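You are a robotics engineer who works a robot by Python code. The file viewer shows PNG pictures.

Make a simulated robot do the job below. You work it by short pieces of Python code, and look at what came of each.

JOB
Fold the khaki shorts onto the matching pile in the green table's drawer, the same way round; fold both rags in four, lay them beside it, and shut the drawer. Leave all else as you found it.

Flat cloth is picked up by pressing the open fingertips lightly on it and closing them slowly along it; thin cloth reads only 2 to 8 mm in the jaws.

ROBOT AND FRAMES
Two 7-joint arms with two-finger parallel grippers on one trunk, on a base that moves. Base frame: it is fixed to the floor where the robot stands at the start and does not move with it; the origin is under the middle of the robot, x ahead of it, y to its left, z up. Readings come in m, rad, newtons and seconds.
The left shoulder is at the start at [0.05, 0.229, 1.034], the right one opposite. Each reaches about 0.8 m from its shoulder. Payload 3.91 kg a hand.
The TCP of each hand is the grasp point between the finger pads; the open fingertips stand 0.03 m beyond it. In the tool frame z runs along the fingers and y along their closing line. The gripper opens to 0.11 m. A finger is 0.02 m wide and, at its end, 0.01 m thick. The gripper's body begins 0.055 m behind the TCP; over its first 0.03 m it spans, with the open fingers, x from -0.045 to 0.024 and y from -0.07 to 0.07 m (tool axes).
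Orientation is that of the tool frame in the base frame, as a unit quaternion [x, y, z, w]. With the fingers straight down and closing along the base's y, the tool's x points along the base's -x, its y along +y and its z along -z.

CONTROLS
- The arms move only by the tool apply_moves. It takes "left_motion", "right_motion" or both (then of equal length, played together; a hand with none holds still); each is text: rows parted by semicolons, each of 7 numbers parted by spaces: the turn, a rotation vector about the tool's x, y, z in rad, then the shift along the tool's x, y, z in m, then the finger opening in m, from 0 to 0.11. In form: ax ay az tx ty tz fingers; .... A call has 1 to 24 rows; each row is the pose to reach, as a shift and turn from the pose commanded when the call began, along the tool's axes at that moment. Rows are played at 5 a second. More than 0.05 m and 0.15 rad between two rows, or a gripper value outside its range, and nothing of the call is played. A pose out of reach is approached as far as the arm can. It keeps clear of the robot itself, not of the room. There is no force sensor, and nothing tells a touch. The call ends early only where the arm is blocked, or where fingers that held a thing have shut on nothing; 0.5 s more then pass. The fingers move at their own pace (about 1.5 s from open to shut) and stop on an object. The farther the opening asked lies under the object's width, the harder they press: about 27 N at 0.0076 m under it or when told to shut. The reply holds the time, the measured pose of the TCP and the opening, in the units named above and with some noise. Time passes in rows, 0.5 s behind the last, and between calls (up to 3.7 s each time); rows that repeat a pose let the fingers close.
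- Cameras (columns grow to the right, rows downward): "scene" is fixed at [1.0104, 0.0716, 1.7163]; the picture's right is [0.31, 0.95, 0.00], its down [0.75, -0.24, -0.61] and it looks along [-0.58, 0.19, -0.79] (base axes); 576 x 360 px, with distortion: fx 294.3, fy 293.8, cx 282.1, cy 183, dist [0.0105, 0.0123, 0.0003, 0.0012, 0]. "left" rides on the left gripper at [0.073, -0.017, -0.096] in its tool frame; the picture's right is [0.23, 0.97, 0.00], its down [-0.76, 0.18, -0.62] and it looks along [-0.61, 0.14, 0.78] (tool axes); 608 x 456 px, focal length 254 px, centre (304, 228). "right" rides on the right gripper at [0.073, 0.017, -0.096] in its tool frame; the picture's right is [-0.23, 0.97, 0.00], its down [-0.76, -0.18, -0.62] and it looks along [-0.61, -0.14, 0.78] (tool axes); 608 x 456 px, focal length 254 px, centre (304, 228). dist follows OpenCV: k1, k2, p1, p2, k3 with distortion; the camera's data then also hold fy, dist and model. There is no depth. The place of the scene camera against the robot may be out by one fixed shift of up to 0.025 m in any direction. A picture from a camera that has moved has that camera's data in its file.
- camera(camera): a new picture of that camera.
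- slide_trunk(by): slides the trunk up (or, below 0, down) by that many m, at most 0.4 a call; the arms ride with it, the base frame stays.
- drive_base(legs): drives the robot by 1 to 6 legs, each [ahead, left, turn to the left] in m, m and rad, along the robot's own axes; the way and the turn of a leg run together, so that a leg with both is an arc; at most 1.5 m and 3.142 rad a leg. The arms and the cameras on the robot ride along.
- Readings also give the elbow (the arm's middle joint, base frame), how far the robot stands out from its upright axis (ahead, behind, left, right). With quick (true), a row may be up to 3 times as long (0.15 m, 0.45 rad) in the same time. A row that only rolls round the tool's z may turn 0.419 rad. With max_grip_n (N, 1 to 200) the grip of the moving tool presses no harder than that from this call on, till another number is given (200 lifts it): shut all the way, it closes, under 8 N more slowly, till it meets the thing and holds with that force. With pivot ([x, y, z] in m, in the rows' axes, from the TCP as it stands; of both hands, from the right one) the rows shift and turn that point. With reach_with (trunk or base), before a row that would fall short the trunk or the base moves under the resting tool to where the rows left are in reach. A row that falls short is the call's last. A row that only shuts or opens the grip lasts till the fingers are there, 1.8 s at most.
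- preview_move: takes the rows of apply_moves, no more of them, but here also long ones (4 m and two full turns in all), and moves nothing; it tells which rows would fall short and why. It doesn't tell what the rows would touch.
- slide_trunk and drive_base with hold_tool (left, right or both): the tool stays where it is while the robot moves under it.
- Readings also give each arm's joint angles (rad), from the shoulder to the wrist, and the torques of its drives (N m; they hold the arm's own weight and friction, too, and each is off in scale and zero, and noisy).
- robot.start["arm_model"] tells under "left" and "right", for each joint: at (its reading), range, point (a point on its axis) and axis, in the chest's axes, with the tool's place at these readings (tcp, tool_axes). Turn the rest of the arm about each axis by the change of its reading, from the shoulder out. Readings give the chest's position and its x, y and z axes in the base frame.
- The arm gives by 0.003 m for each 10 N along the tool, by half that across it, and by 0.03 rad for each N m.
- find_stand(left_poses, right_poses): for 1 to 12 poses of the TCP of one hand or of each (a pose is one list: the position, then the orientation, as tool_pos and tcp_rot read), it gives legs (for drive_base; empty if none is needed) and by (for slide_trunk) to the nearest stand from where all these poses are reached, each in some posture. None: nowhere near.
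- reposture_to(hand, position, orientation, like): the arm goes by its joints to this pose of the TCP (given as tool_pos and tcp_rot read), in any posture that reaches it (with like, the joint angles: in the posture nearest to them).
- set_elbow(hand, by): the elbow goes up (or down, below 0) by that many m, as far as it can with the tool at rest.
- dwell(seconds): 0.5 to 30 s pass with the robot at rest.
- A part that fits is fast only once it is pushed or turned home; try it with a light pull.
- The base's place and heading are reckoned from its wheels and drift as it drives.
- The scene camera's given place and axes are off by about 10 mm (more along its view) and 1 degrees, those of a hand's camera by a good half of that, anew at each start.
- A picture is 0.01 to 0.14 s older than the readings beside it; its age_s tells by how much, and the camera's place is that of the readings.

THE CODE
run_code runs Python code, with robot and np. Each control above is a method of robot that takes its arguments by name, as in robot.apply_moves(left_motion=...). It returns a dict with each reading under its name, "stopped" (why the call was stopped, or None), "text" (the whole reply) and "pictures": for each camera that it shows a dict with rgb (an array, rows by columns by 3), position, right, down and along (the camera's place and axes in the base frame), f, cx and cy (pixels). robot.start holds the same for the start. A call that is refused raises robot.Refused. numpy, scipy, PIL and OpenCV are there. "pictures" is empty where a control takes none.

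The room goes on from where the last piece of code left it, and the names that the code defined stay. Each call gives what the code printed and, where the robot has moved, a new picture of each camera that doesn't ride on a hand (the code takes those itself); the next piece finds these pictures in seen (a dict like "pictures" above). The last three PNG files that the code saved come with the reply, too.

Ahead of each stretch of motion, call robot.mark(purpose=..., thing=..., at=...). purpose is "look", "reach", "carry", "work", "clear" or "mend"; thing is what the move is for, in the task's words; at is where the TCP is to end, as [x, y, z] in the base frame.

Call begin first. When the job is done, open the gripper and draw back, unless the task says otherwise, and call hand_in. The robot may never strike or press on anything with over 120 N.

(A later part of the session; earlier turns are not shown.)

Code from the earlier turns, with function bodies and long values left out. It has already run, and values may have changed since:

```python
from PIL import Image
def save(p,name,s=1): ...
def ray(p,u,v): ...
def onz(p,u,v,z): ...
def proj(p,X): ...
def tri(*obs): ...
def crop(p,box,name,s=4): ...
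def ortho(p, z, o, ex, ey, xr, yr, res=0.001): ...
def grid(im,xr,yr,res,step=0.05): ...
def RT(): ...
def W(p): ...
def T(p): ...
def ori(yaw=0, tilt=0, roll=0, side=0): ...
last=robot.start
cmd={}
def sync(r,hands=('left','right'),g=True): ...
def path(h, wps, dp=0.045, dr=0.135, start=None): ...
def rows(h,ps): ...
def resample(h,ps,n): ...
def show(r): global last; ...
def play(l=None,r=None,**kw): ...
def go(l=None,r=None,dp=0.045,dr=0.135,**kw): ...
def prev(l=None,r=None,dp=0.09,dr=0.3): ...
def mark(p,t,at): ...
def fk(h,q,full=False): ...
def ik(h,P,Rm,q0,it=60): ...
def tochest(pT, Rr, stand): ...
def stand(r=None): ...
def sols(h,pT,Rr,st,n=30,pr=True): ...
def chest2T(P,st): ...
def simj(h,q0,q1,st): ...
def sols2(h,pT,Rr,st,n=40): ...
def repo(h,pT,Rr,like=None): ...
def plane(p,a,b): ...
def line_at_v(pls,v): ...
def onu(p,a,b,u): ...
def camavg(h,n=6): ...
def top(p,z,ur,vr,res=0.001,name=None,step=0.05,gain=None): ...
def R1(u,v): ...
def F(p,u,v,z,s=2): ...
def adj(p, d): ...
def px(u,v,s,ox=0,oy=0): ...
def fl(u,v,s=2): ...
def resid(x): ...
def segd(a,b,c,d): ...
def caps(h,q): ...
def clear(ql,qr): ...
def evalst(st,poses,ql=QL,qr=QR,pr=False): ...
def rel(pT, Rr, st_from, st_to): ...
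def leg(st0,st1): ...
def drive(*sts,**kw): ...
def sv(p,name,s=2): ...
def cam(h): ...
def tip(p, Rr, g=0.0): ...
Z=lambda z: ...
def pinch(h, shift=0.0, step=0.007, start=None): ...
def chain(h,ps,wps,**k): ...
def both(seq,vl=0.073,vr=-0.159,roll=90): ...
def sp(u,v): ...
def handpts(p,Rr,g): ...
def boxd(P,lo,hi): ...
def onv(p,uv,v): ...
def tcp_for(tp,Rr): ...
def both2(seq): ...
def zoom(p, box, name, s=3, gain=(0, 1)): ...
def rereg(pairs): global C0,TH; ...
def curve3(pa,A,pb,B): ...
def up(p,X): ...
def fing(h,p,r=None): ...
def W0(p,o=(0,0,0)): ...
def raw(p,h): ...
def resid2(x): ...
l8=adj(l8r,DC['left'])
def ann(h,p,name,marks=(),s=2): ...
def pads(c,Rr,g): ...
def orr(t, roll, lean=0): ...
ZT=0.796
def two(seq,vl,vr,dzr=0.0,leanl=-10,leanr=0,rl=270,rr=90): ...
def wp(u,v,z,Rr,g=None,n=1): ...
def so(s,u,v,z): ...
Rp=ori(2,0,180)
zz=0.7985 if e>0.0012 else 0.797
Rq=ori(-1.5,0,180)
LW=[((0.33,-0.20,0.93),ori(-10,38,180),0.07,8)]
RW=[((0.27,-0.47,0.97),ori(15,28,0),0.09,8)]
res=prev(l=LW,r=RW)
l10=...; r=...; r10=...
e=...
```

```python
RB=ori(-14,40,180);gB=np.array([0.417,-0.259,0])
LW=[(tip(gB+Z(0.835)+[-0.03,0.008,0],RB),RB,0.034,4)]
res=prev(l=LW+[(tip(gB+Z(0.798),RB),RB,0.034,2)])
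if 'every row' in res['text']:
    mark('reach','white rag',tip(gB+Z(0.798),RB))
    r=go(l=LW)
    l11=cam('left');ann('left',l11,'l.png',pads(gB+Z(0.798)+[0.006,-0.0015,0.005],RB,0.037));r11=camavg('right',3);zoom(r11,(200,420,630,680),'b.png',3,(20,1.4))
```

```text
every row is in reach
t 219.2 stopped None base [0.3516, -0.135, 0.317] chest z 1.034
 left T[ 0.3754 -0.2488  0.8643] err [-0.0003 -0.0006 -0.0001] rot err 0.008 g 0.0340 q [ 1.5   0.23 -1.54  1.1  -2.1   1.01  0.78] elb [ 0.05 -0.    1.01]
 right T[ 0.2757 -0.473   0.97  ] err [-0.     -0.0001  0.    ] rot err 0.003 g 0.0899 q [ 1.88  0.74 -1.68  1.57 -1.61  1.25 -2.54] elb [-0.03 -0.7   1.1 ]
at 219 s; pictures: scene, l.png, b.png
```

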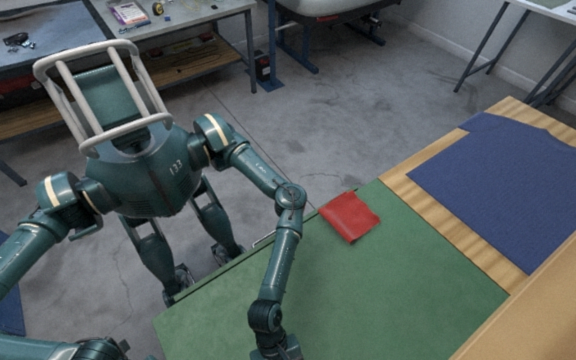

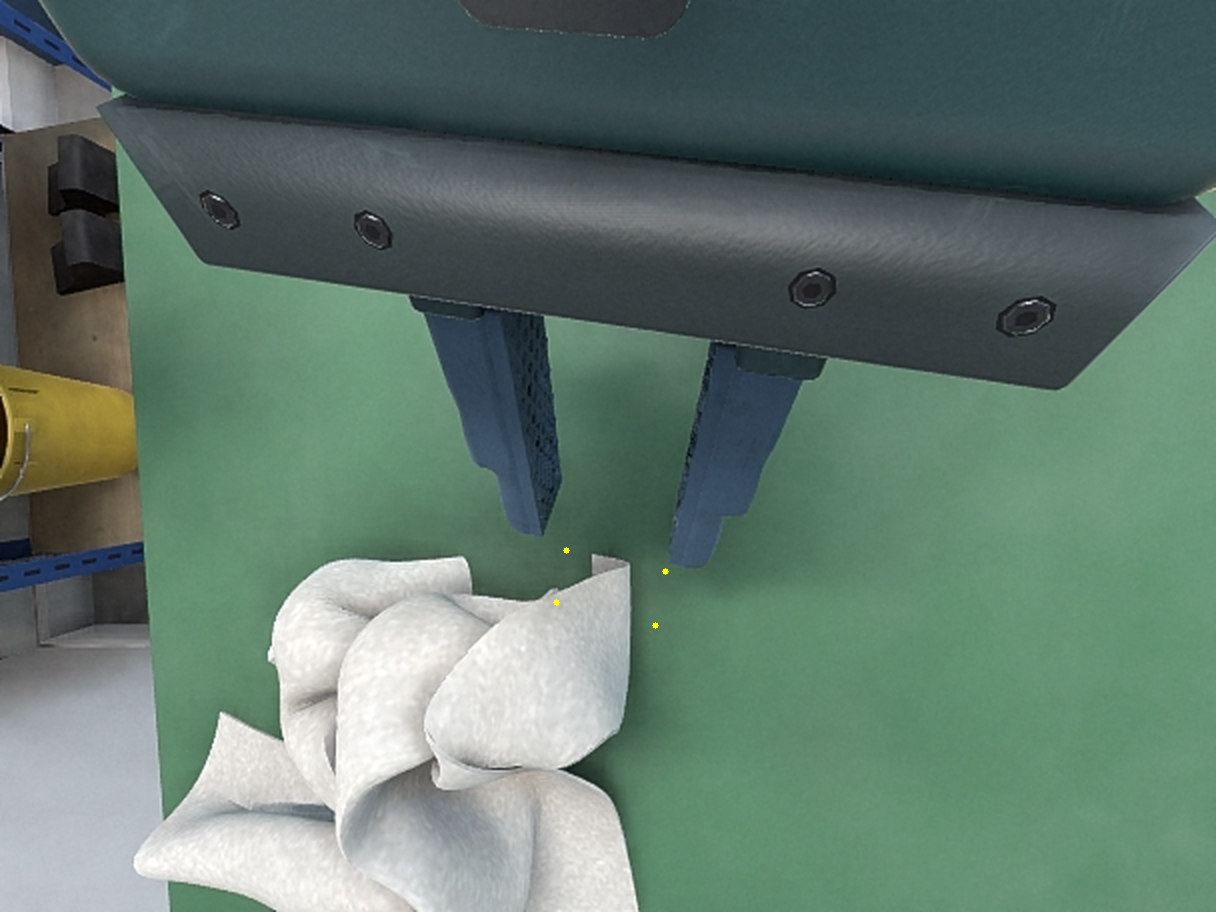

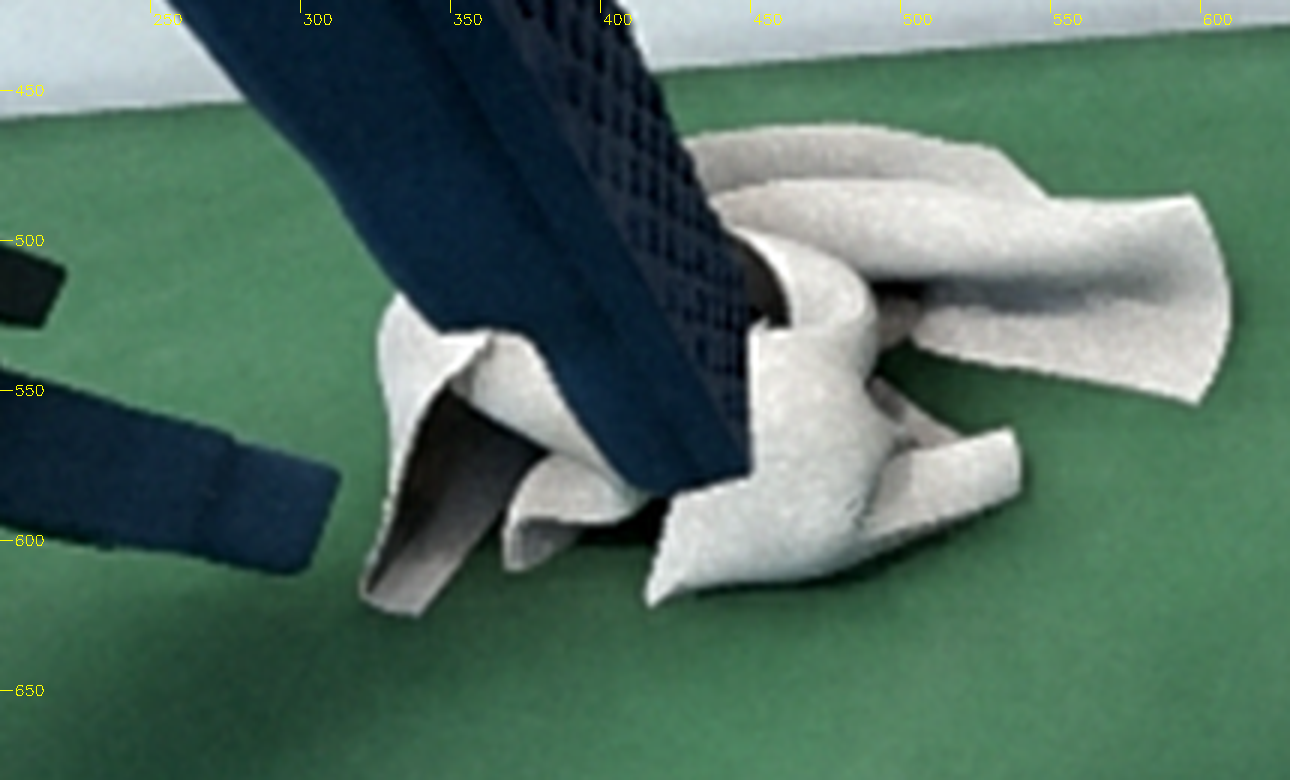

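```python
gB=np.array([0.420,-0.2575,0])
a=path('left',[(tip(gB+Z(0.805)+[-0.016,0.004,0],RB),RB,0.032,2),(tip(gB+Z(0.7995),RB),RB,0.032,2),(None,None,0.032,1)])
a+=pinch('left',0,0.009,start=a[-1])
a=chain('left',a,[(T(a[-1][0])+[-0.02,0.006,0.02],None,0.0,2)])
r=play(l=a)
l11=cam('left');sv(l11,'l.png',1.5)
```

```text
t 223.0 stopped None base [0.3516, -0.135, 0.317] chest z 1.034
 left T[ 0.3889 -0.2496  0.8497] err [ 0.0002 -0.0009  0.0008] rot err 0.002 g 0.0022 q [ 1.48  0.18 -1.53  1.   -2.09  0.97  0.71] elb [ 0.05 -0.02  1.01]
 right T[ 0.2757 -0.4732  0.9698] err [ 0.0001 -0.0003 -0.0002] rot err 0.003 g 0.0899 q [ 1.88  0.74 -1.68  1.57 -1.61  1.25 -2.54] elb [-0.03 -0.7   1.1 ]
at 223 s; pictures: scene, l.png
```

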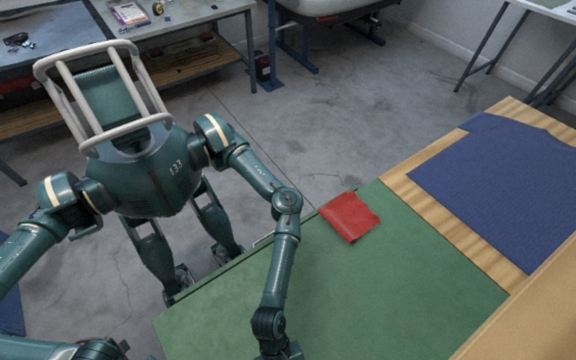

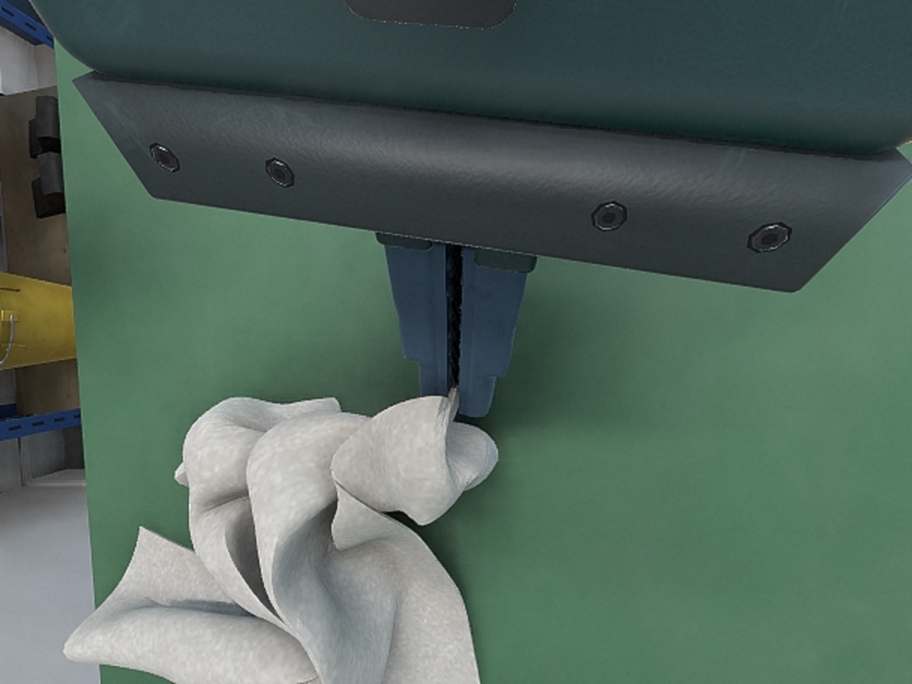

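```python
mark('work','white rag',(0.11,-0.15,0.89))
Rl=ori(-22,10,180)
LW=[wp(0.33,-0.225,0.845,ori(-18,25,180),None,3),wp(0.22,-0.185,0.86,Rl,None,4),wp(0.11,-0.15,0.865,Rl,None,5)]
RW=[((0.2757,-0.473,0.97),None,None,5),((0.28,-0.36,0.95),ori(0,22,0),0.06,7)]
res=prev(l=LW,r=RW)
if 'every row' in res['text']:
    r=go(l=LW,r=RW)
    l11=cam('left');sv(l11,'l.png',1.5);r11=camavg('right',3);sv(r11,'r.png',2);s3=camavg('scene',3);top(s3,0.80,(0,0.5),(-0.45,0.1),0.0006,'c.png')
```

```text
every row is in reach
t 226.0 stopped None base [0.3516, -0.135, 0.317] chest z 1.034
 left T[ 0.1048 -0.1483  0.8944] err [-0.0004 -0.0002 -0.0001] rot err 0.006 g 0.0022 q [ 1.62  0.77 -1.46  2.08 -1.61  1.57  0.92] elb [-0.02  0.15  1.05]
 right T[ 0.28   -0.3602  0.9499] err [-0.     -0.0002 -0.0001] rot err 0.004 g 0.0603 q [ 1.87  0.35 -1.73  1.36 -1.61  1.37 -2.13] elb [ 0.03 -0.6   1.12]
at 226 s; pictures: scene, l.png, r.png, c.png
```

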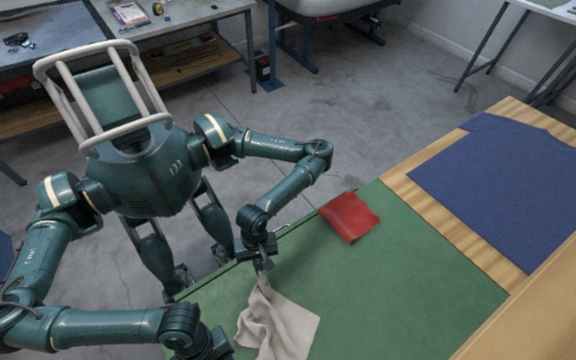

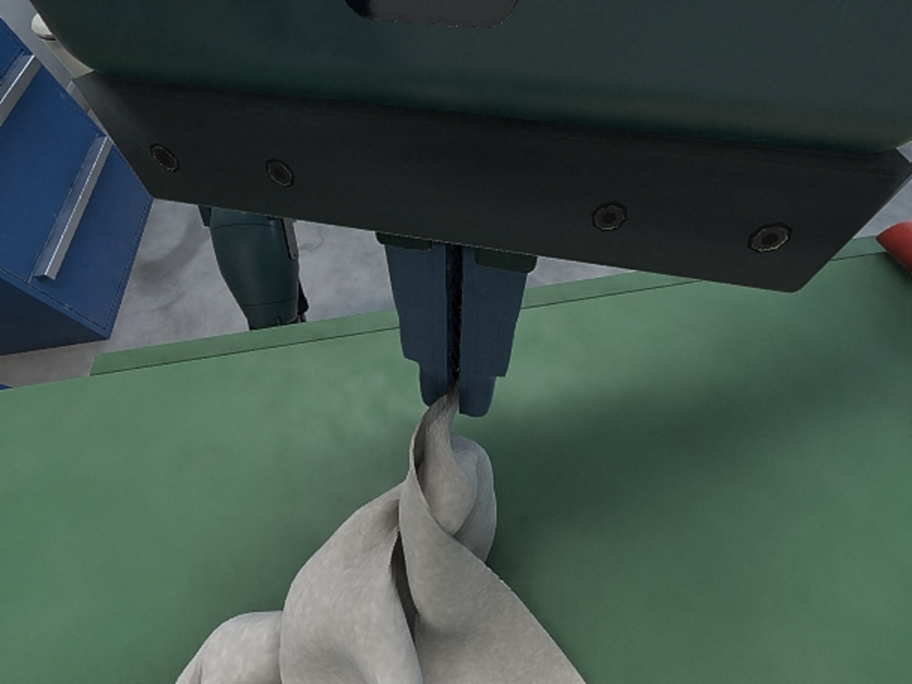

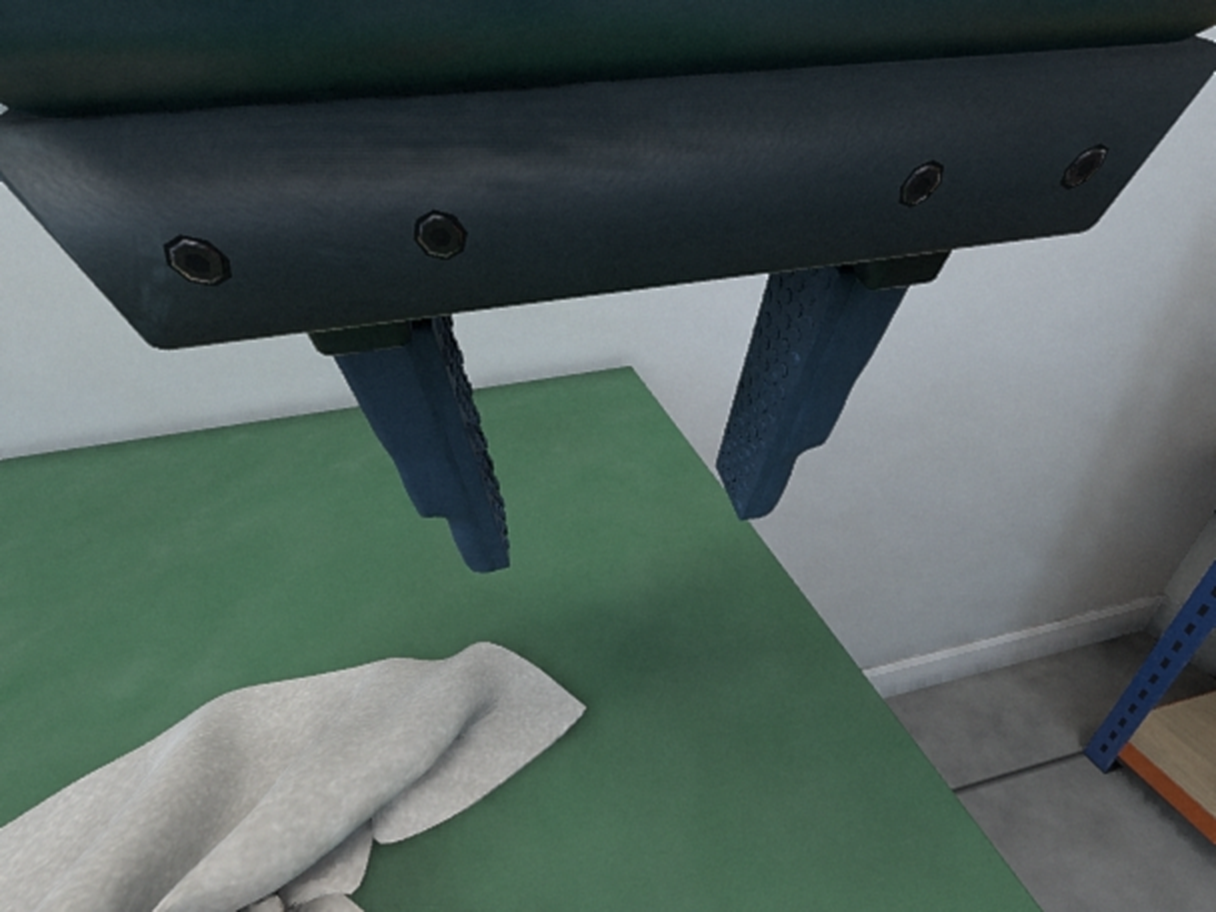

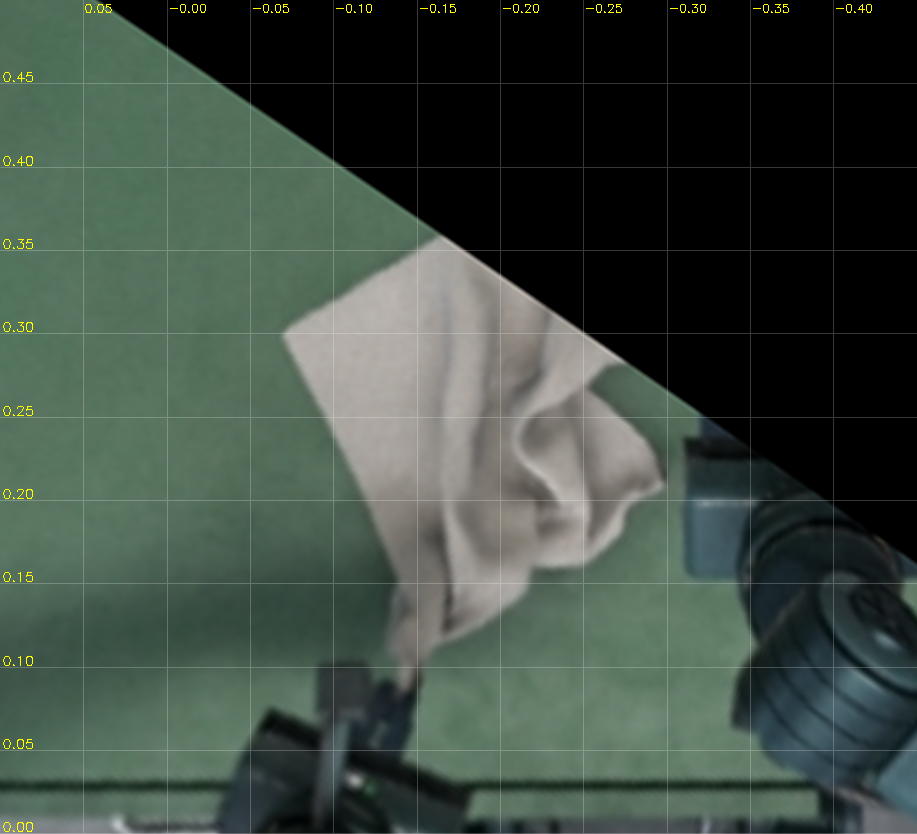

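```python
print([F(r11,*p,z) for p,z in (((586,708),0.797),((540,670),0.805),((480,643),0.82),((500,783),0.797))])
mark('work','white rag',(0.055,-0.17,0.85))
LW=[wp(0.075,-0.165,0.85,ori(-10,6,180),None,2),wp(0.048,-0.175,0.818,ori(-5,4,180),None,2),wp(0.048,-0.175,0.818,ori(-5,4,180),0.035,2),wp(0.055,-0.16,0.88,ori(-10,4,180),0.035,2)]
LW2=[wp(0.235,-0.085,0.885,ori(0,3,240),0.032,7)]
RW2=[((0.28,-0.35,0.925),ori(0,5,90),0.04,11)]
res=prev(l=LW+LW2);res2=prev(r=RW2)
if 'every row' in res['text'] and 'every row' in res2['text']:
    r=go(l=LW)
    mark('reach','white rag',(0.24,-0.09,0.83))
    r=go(l=LW2,r=RW2,dr=0.148)
    l11=camavg('left',2);sv(l11,'l.png',2);r11=camavg('right',3);sv(r11,'r.png',2);s3=camavg('scene',3);top(s3,0.80,(0,0.5),(-0.45,0.1),0.0006,'c.png')
```

```text
[array([ 0.3189, -0.3432,  0.797 ]), array([ 0.3375, -0.3256,  0.805 ]), array([ 0.3472, -0.3011,  0.82  ]), array([ 0.2964, -0.3048,  0.797 ])]
every row is in reach
every row is in reach
t 228.5 stopped None base [0.3516, -0.135, 0.317] chest z 1.033
 left T[ 0.0526 -0.16    0.9101] err [-0.0003 -0.0004  0.0002] rot err 0.004 g 0.0352 q [ 1.67  0.72 -1.44  2.16 -1.47  1.67  1.28] elb [-0.01  0.14  1.06]
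 right T[ 0.2796 -0.3599  0.9498] err [-0.0004  0.0001 -0.0002] rot err 0.002 g 0.0603 q [ 1.87  0.35 -1.73  1.36 -1.61  1.37 -2.13] elb [ 0.03 -0.6   1.12]
t 231.3 stopped None base [0.3516, -0.135, 0.317] chest z 1.033
 left T[ 0.2334 -0.0855  0.9145] err [-0.0001 -0.0005 -0.0005] rot err 0.005 g 0.0322 q [ 1.66  0.63 -1.47  1.43 -1.56  1.69 -0.25] elb [0.   0.12 1.06]
 right T[ 0.2794 -0.3496  0.9247] err [-0.0006  0.0004 -0.0003] rot err 0.002 g 0.0389 q [ 1.79  0.2  -1.7   1.03 -1.41  1.55 -0.76] elb [ 0.04 -0.55  1.1 ]
at 231 s; pictures: scene, l.png, r.png, c.png
```

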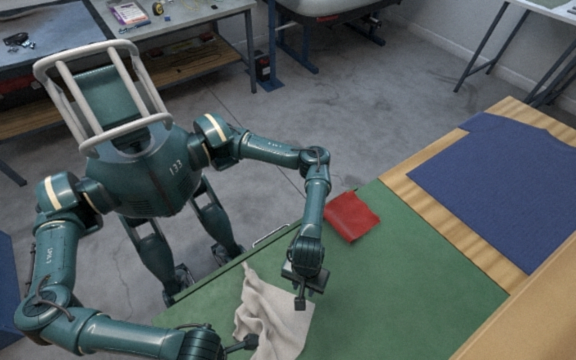

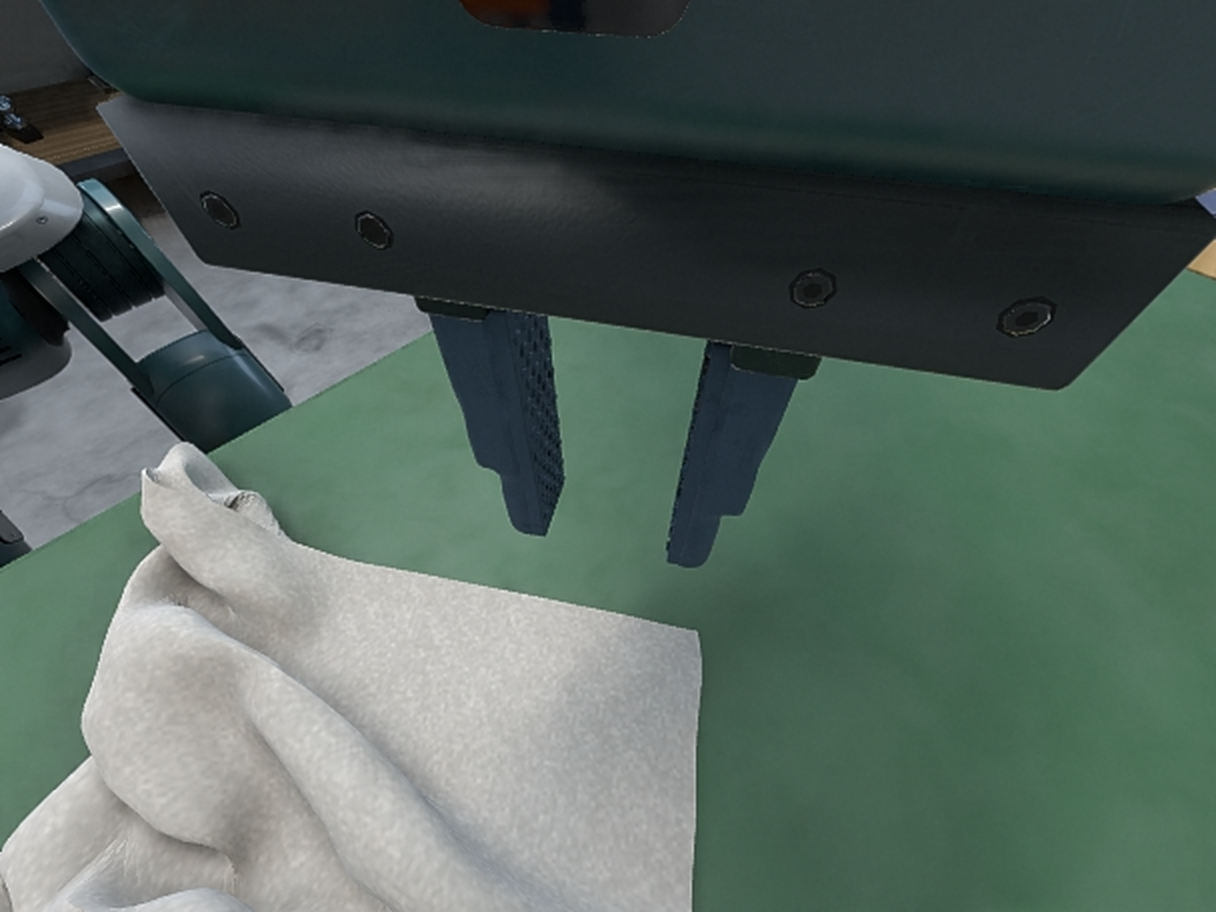

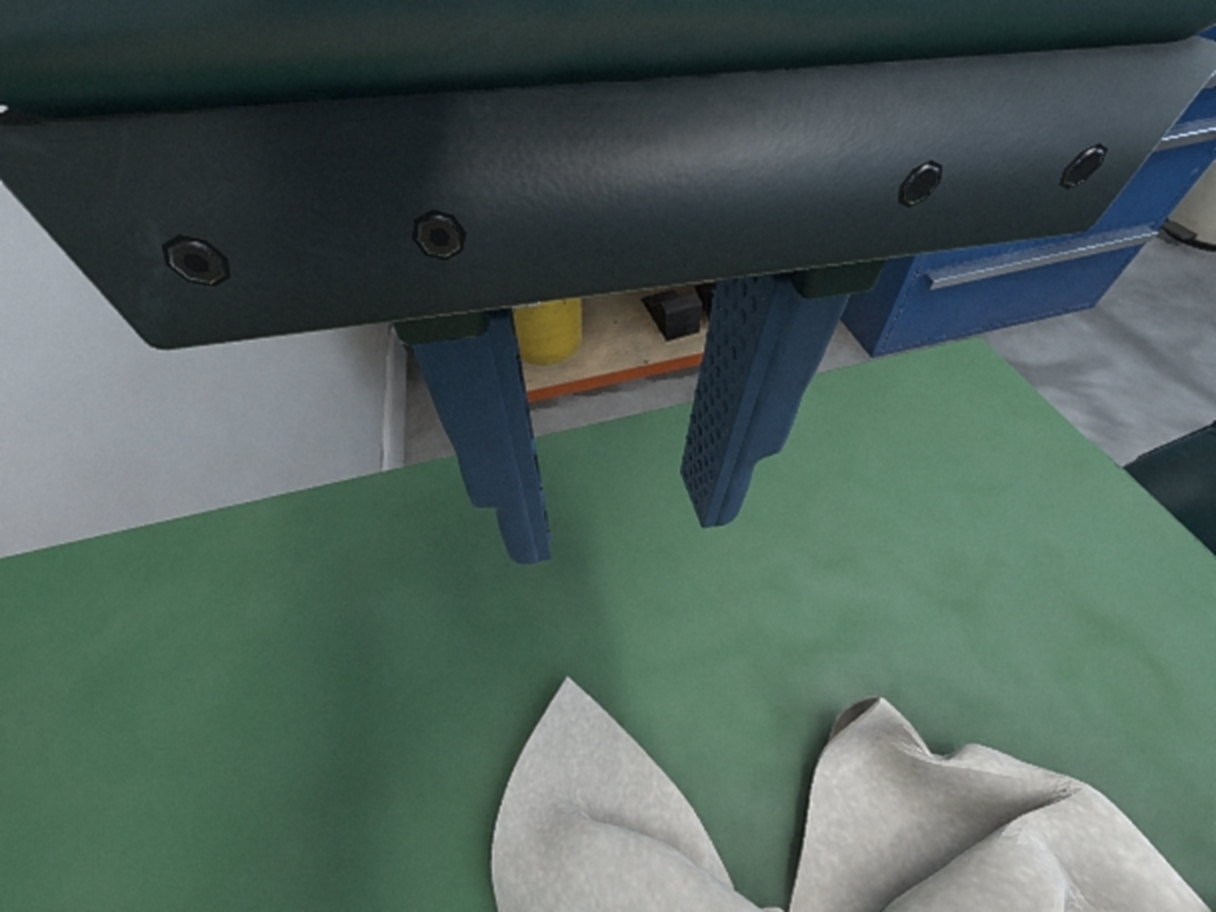

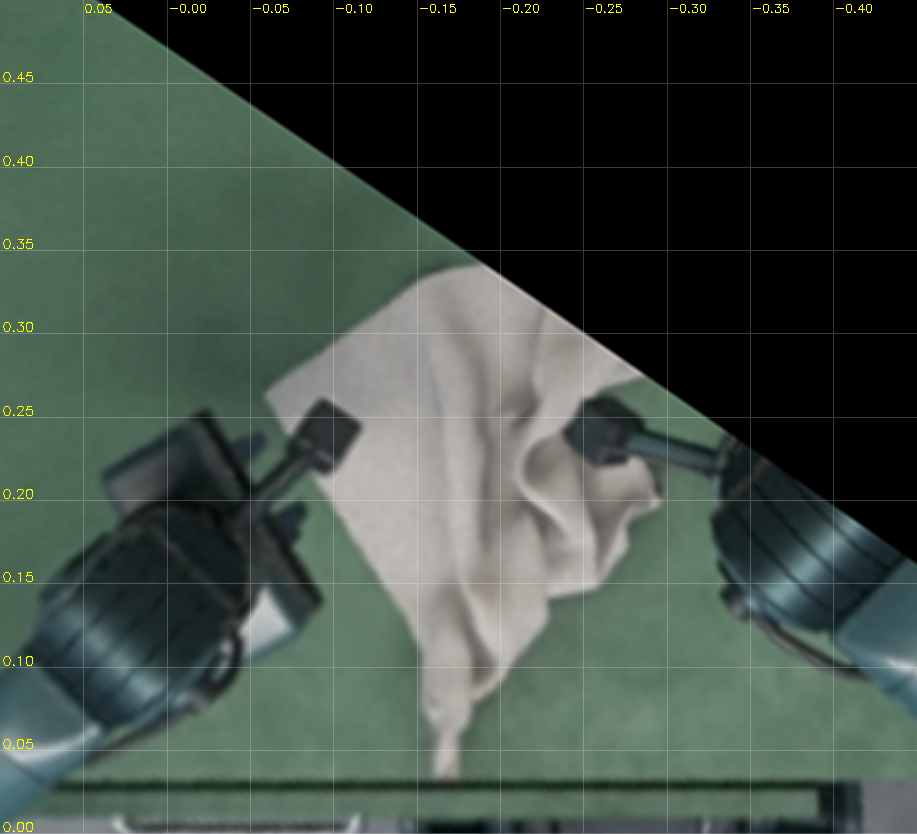

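```python
print(stand(), cmd)
```

```text
(np.float64(-0.30627087105091055), np.float64(-0.2787464816583074), np.float64(-0.13139536609790467), 1.0334) {'left': [array([0.8032, 0.2184, 0.915 ]), Rotation.from_matrix(array([[ 0.7459, -0.6642,  0.0497],
                            [-0.6655, -0.7462,  0.0164],
                            [ 0.0262, -0.0453, -0.9986]])), np.float64(0.032)], 'right': [array([ 0.9306, -0.0186,  0.925 ]), Rotation.from_matrix(array([[-0.3139,  0.9458,  0.0828],
                            [ 0.9495,  0.3127,  0.0274],
                            [-0.    ,  0.0872, -0.9962]])), np.float64(0.04)]}
at 231 s; pictures: none, as the robot has not moved
```

```python
l12=camavg('left',6); r12=camavg('right',6); s4=camavg('scene',6)
sv(l12,'l12.png'); sv(r12,'r12.png')
top(s4,0.797,(-0.05,0.5),(-0.48,0.4),0.001,'s4top.png')
print(F(l12,697,631,0.797),F(r12,568,677,0.797))
print(last['text'])
```

```text
[ 0.2671 -0.0597  0.797 ] [ 0.3138 -0.3364  0.797 ]
t: 231.3
left_tool_pos: [0.8033, 0.2179, 0.9145]
left_tcp_rot: [0.934, -0.356, 0.022, -0.015]
left_gripper_width: 0.0322
left_joint angles: [1.655, 0.634, -1.473, 1.431, -1.56, 1.686, -0.246]
left_joint torques: [14.94, -0.54, 5.71, 0.3, -0.18, -0.13, 0.0]
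left_elbow: [0.5221, 0.3361, 1.057]
right_tool_pos: [0.9299, -0.0184, 0.9247]
right_tcp_rot: [0.584, 0.81, 0.035, 0.025]
right_gripper_width: 0.0389
right_joint angles: [1.787, 0.204, -1.696, 1.026, -1.408, 1.553, -0.761]
right_joint torques: [10.25, -0.43, 6.74, -0.74, -0.06, 0.11, -0.08]
right_elbow: [0.7699, -0.286, 1.0969]
left joints allow a turn about the tool's z of: [2.618, -3.142]
right joints allow a turn about the tool's z of: [3.84, -2.094]
trunk travel left (down, up): [-0.254, 0.249]
robot x, y, heading: [0.3516, -0.135, 0.317]
stands out: [0.64, 0.3, 0.46, 0.34]
chest position: [0.3512, -0.1374, 1.0334]
chest axes: [[0.95, 0.3123, -0.0001], [-0.3123, 0.95, 0.0], [0.0, 0.0, 1.0]]
at 231 s; pictures: l12.png, r12.png, s4top.png
```

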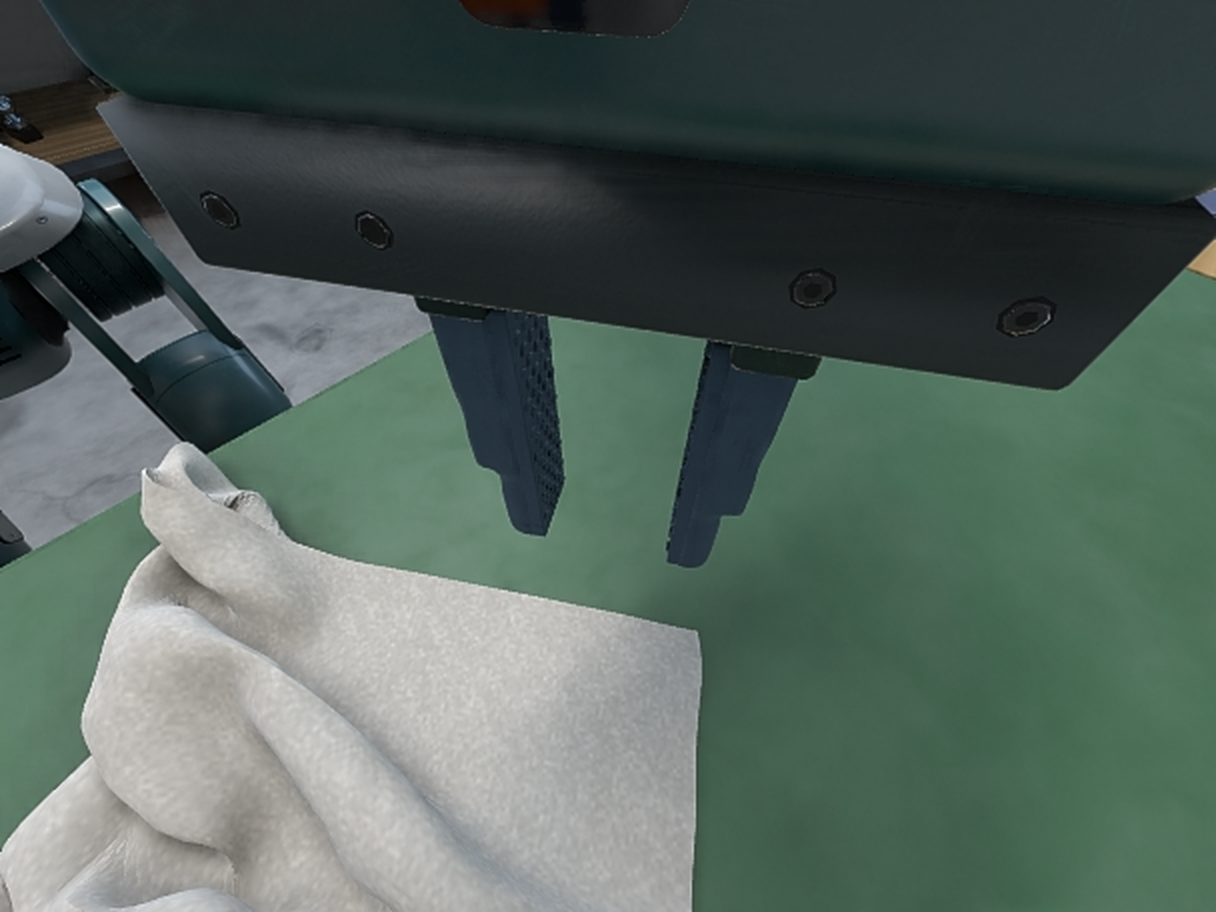

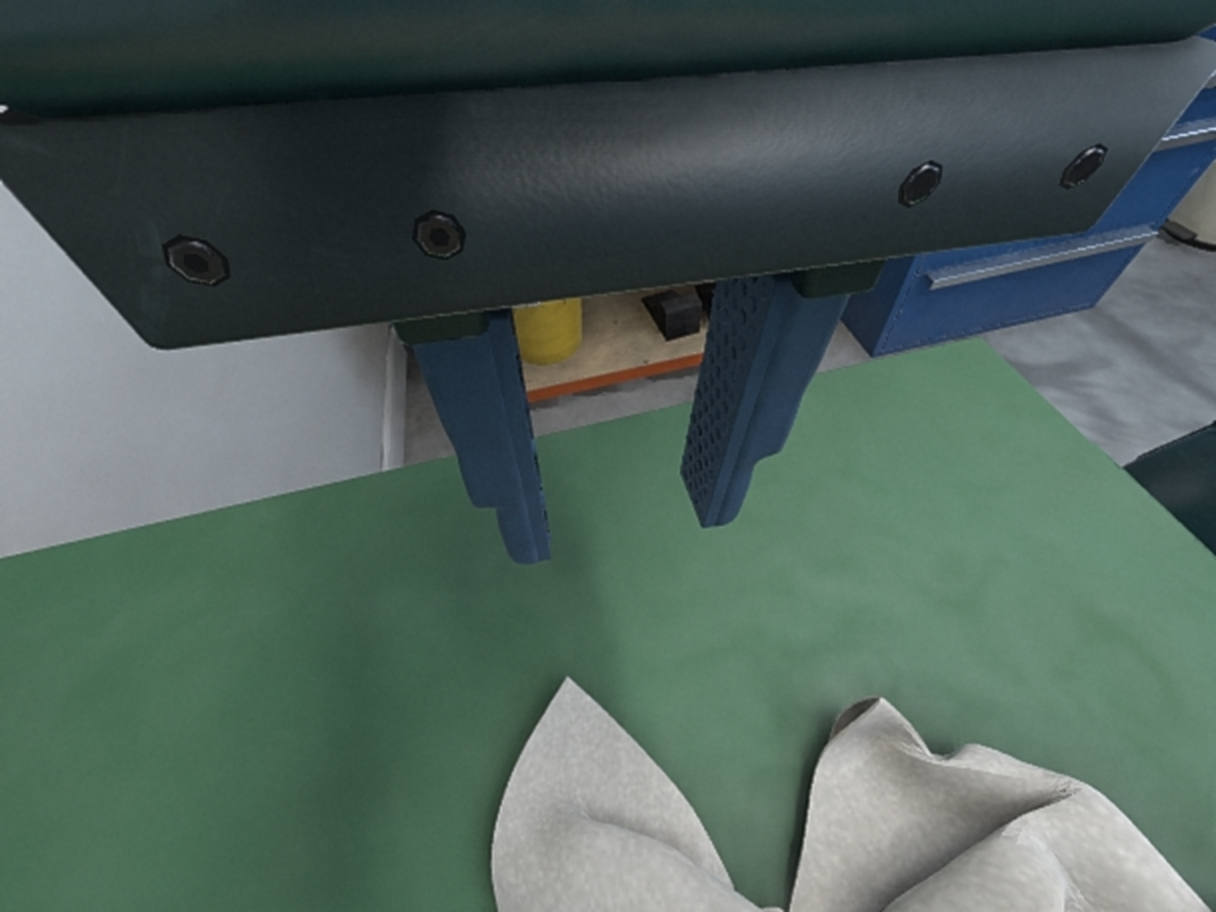

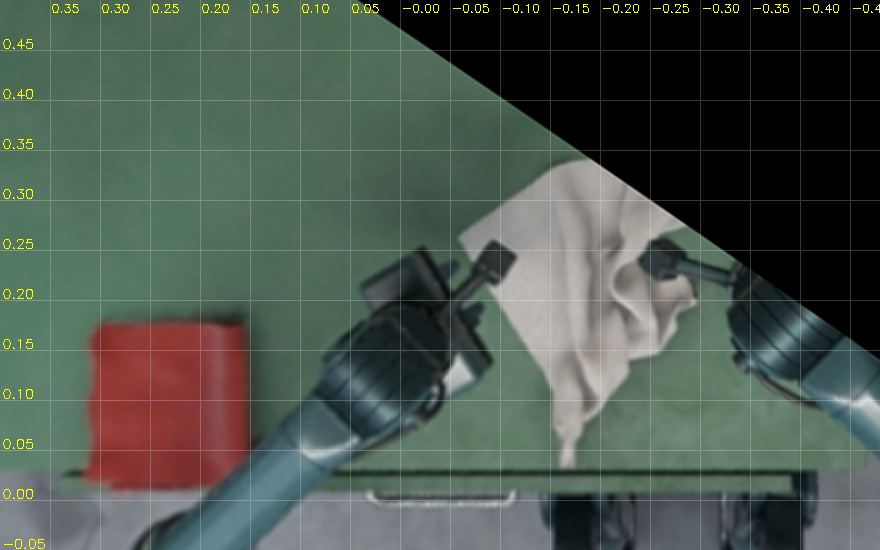

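```python
for px in [(697,631),(701,670),(697,760),(693,900),(600,611),(450,580),(350,560)]: print('l',px,np.round(F(l12,*px,0.797),4))
for px in [(568,677),(535,725),(505,780),(492,850),(620,718),(680,790),(735,885)]: print('r',px,np.round(F(r12,*px,0.797),4))
a=top(l12,0.797,(0.1,0.4),(-0.25,0.05),0.0005,None,0.02); b=top(r12,0.797,(0.15,0.45),(-0.47,-0.17),0.0005,None,0.02)
Image.fromarray(np.hstack([a,b])).save('t.png')
```

```text
l (697, 631) [ 0.2671 -0.0597  0.797 ]
l (701, 670) [ 0.2777 -0.0712  0.797 ]
l (697, 760) [ 0.2955 -0.0977  0.797 ]
l (693, 900) [ 0.318 -0.13   0.797]
l (600, 611) [ 0.2315 -0.082   0.797 ]
l (450, 580) [ 0.1742 -0.1176  0.797 ]
l (350, 560) [ 0.1349 -0.1424  0.797 ]
r (568, 677) [ 0.3138 -0.3364  0.797 ]
r (535, 725) [ 0.3294 -0.322   0.797 ]
r (505, 780) [ 0.3428 -0.3065  0.797 ]
r (492, 850) [ 0.3493 -0.2869  0.797 ]
r (620, 718) [ 0.2965 -0.3167  0.797 ]
r (680, 790) [ 0.281  -0.2892  0.797 ]
r (735, 885) [ 0.2715 -0.2605  0.797 ]
at 231 s; pictures: t.png
```

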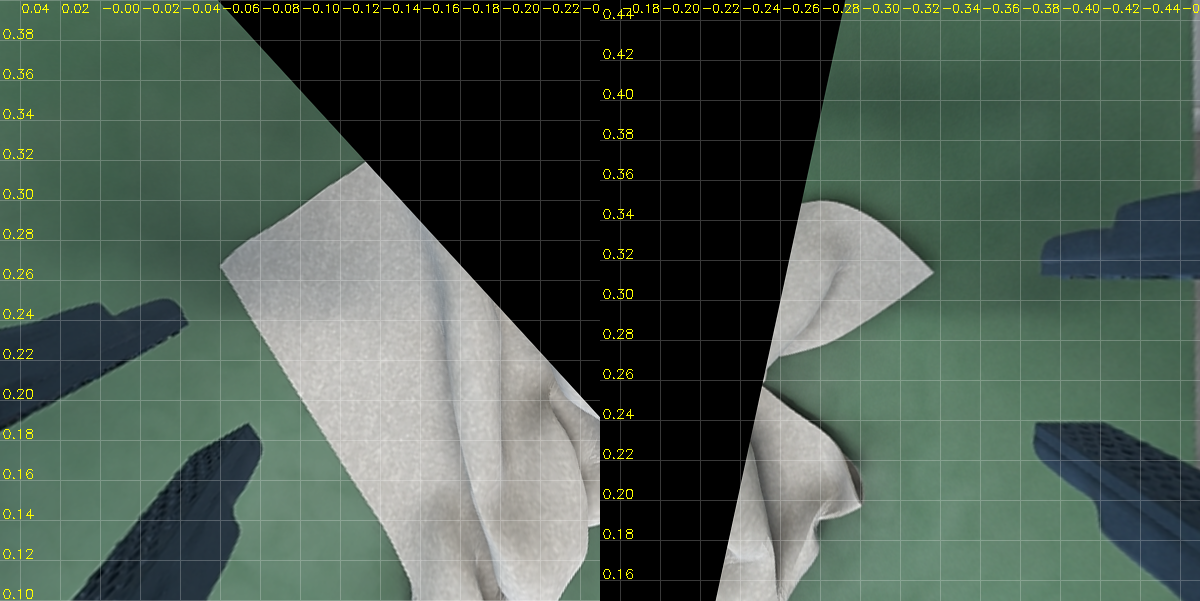

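```python
w1=np.array([0.2660,-0.0595]);w3=np.array([0.3138,-0.3364])
e1=np.array([0.6,-0.8]);n1=np.array([-0.835,-0.55]);e3=np.array([0.73,0.68]);n3=np.array([-0.66,0.75])
cL=w1+0.015*e1+0.025*n1; cR=w3+0.015*e3+0.025*n3
RL=ori(0,0,236);RR=ori(0,0,134)
print(cL,cR)
L=[wp(*cL,0.825,RL,0.034)];R=[wp(*cR,0.825,RR,0.034)]
r=prev(l=L+[wp(*cL,0.796,RL,0.034)],r=R+[wp(*cR,0.796,RR,0.034)])
if 'every row' in r['text']:
    mark('reach','white rag',tcp_for((*cL,0.796),RL))
    go(l=L,r=R)
    l13=camavg('left',4); r13=camavg('right',4)
    ann('left',l13,'l13.png',pads((*cL,0.798),RL,0.034)+[(*w1,0.797)]);ann('right',r13,'r13.png',pads((*cR,0.798),RR,0.034)+[(*w3,0.797)])
```

```text
[ 0.2541 -0.0852] [ 0.3083 -0.3075]
every row is in reach
t 233.7 stopped None base [0.3516, -0.135, 0.317] chest z 1.033
 left T[ 0.2544 -0.0858  0.8551] err [ 0.0003 -0.0005  0.0001] rot err 0.002 g 0.0322 q [ 1.56  0.56 -1.51  1.28 -1.59  1.62 -0.26] elb [0.02 0.1  1.03]
 right T[ 0.3083 -0.3068  0.8548] err [ 0.      0.0007 -0.0002] rot err 0.006 g 0.0329 q [ 1.63 -0.11 -1.74  0.49 -1.39  1.54 -0.22] elb [ 0.05 -0.46  1.05]
at 234 s; pictures: scene, l13.png, r13.png
```

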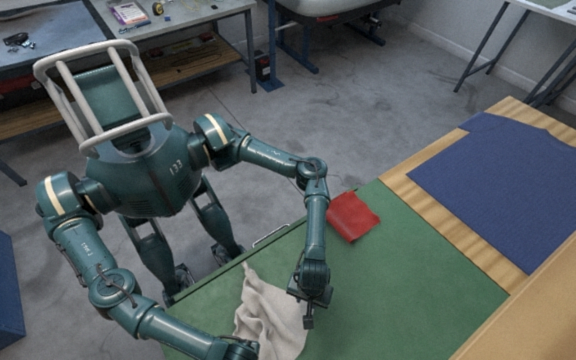

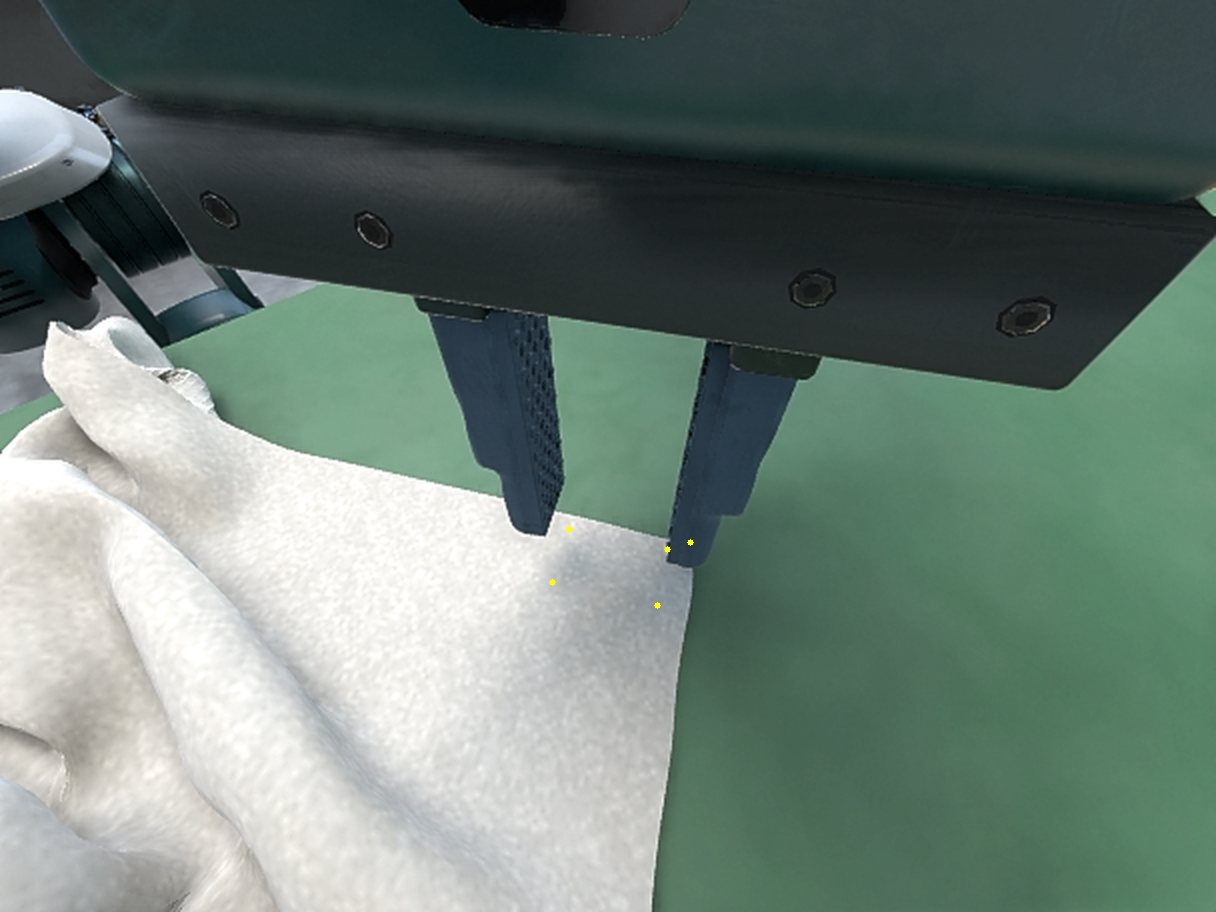

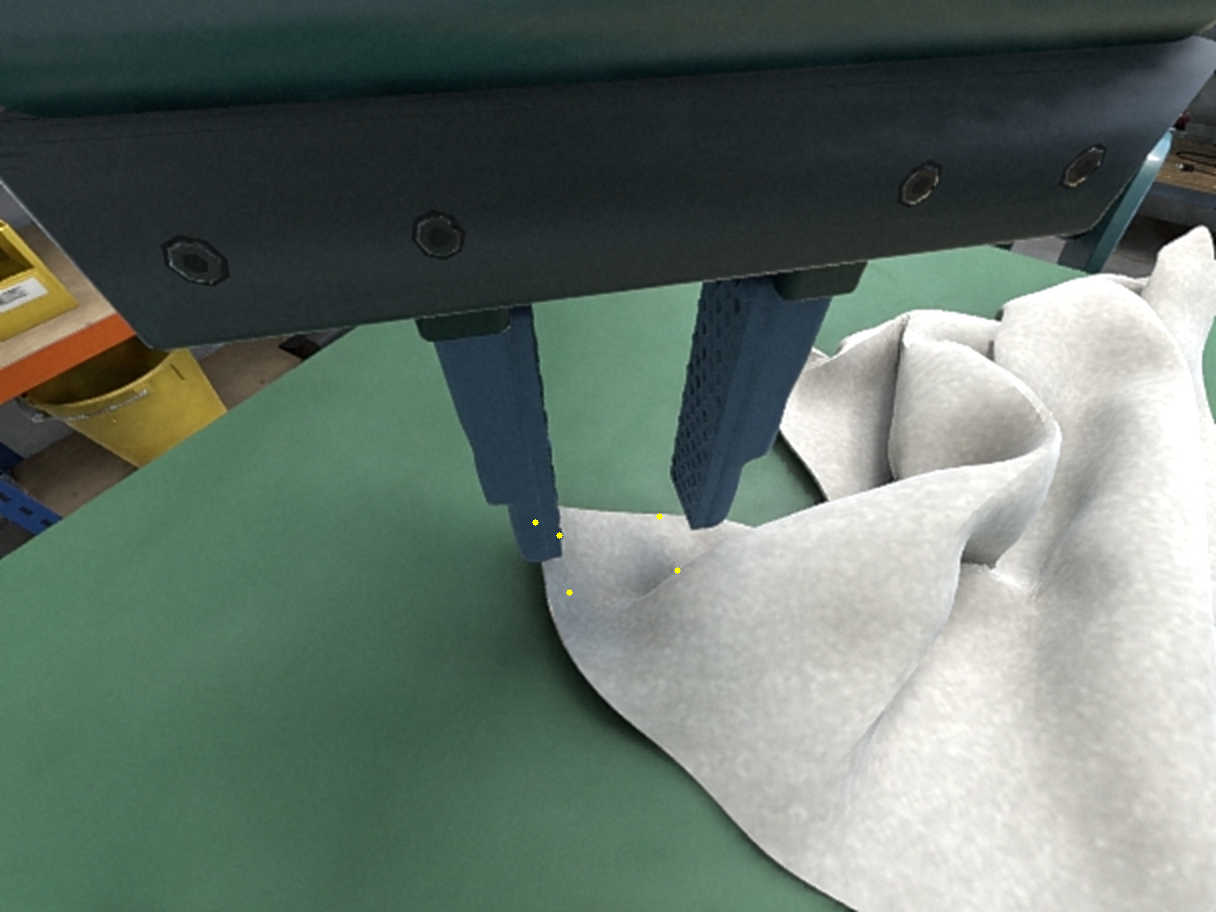

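```python
cR2=cR+0.002*e3-0.0005*n3; cL2=cL-0.001*e1-0.001*n1
mark('reach','white rag',tcp_for((*cL2,0.796),RL))
go(l=[wp(*cL2,0.806,RL,0.033),wp(*cL2,0.7955,RL,0.033,2)],r=[wp(*cR2,0.806,RR,0.033),wp(*cR2,0.7955,RR,0.033,2)])
l14=camavg('left',3); r14=camavg('right',3)
zoom(l14,(400,380,850,700),'l14.png',2); zoom(r14,(400,380,850,700),'r14.png',2)
```

```text
t 234.8 stopped None base [0.3516, -0.135, 0.317] chest z 1.034
 left T[ 0.2541 -0.0847  0.8277] err [-0.0003 -0.0008  0.0022] rot err 0.004 g 0.0322 q [ 1.51  0.57 -1.53  1.28 -1.62  1.57 -0.26] elb [0.01 0.1  1.02]
 right T[ 0.3104 -0.3063  0.8285] err [0.0004 0.0001 0.003 ] rot err 0.005 g 0.0329 q [ 1.58 -0.13 -1.75  0.44 -1.4   1.5  -0.24] elb [ 0.05 -0.45  1.03]
at 235 s; pictures: scene, l14.png, r14.png
```

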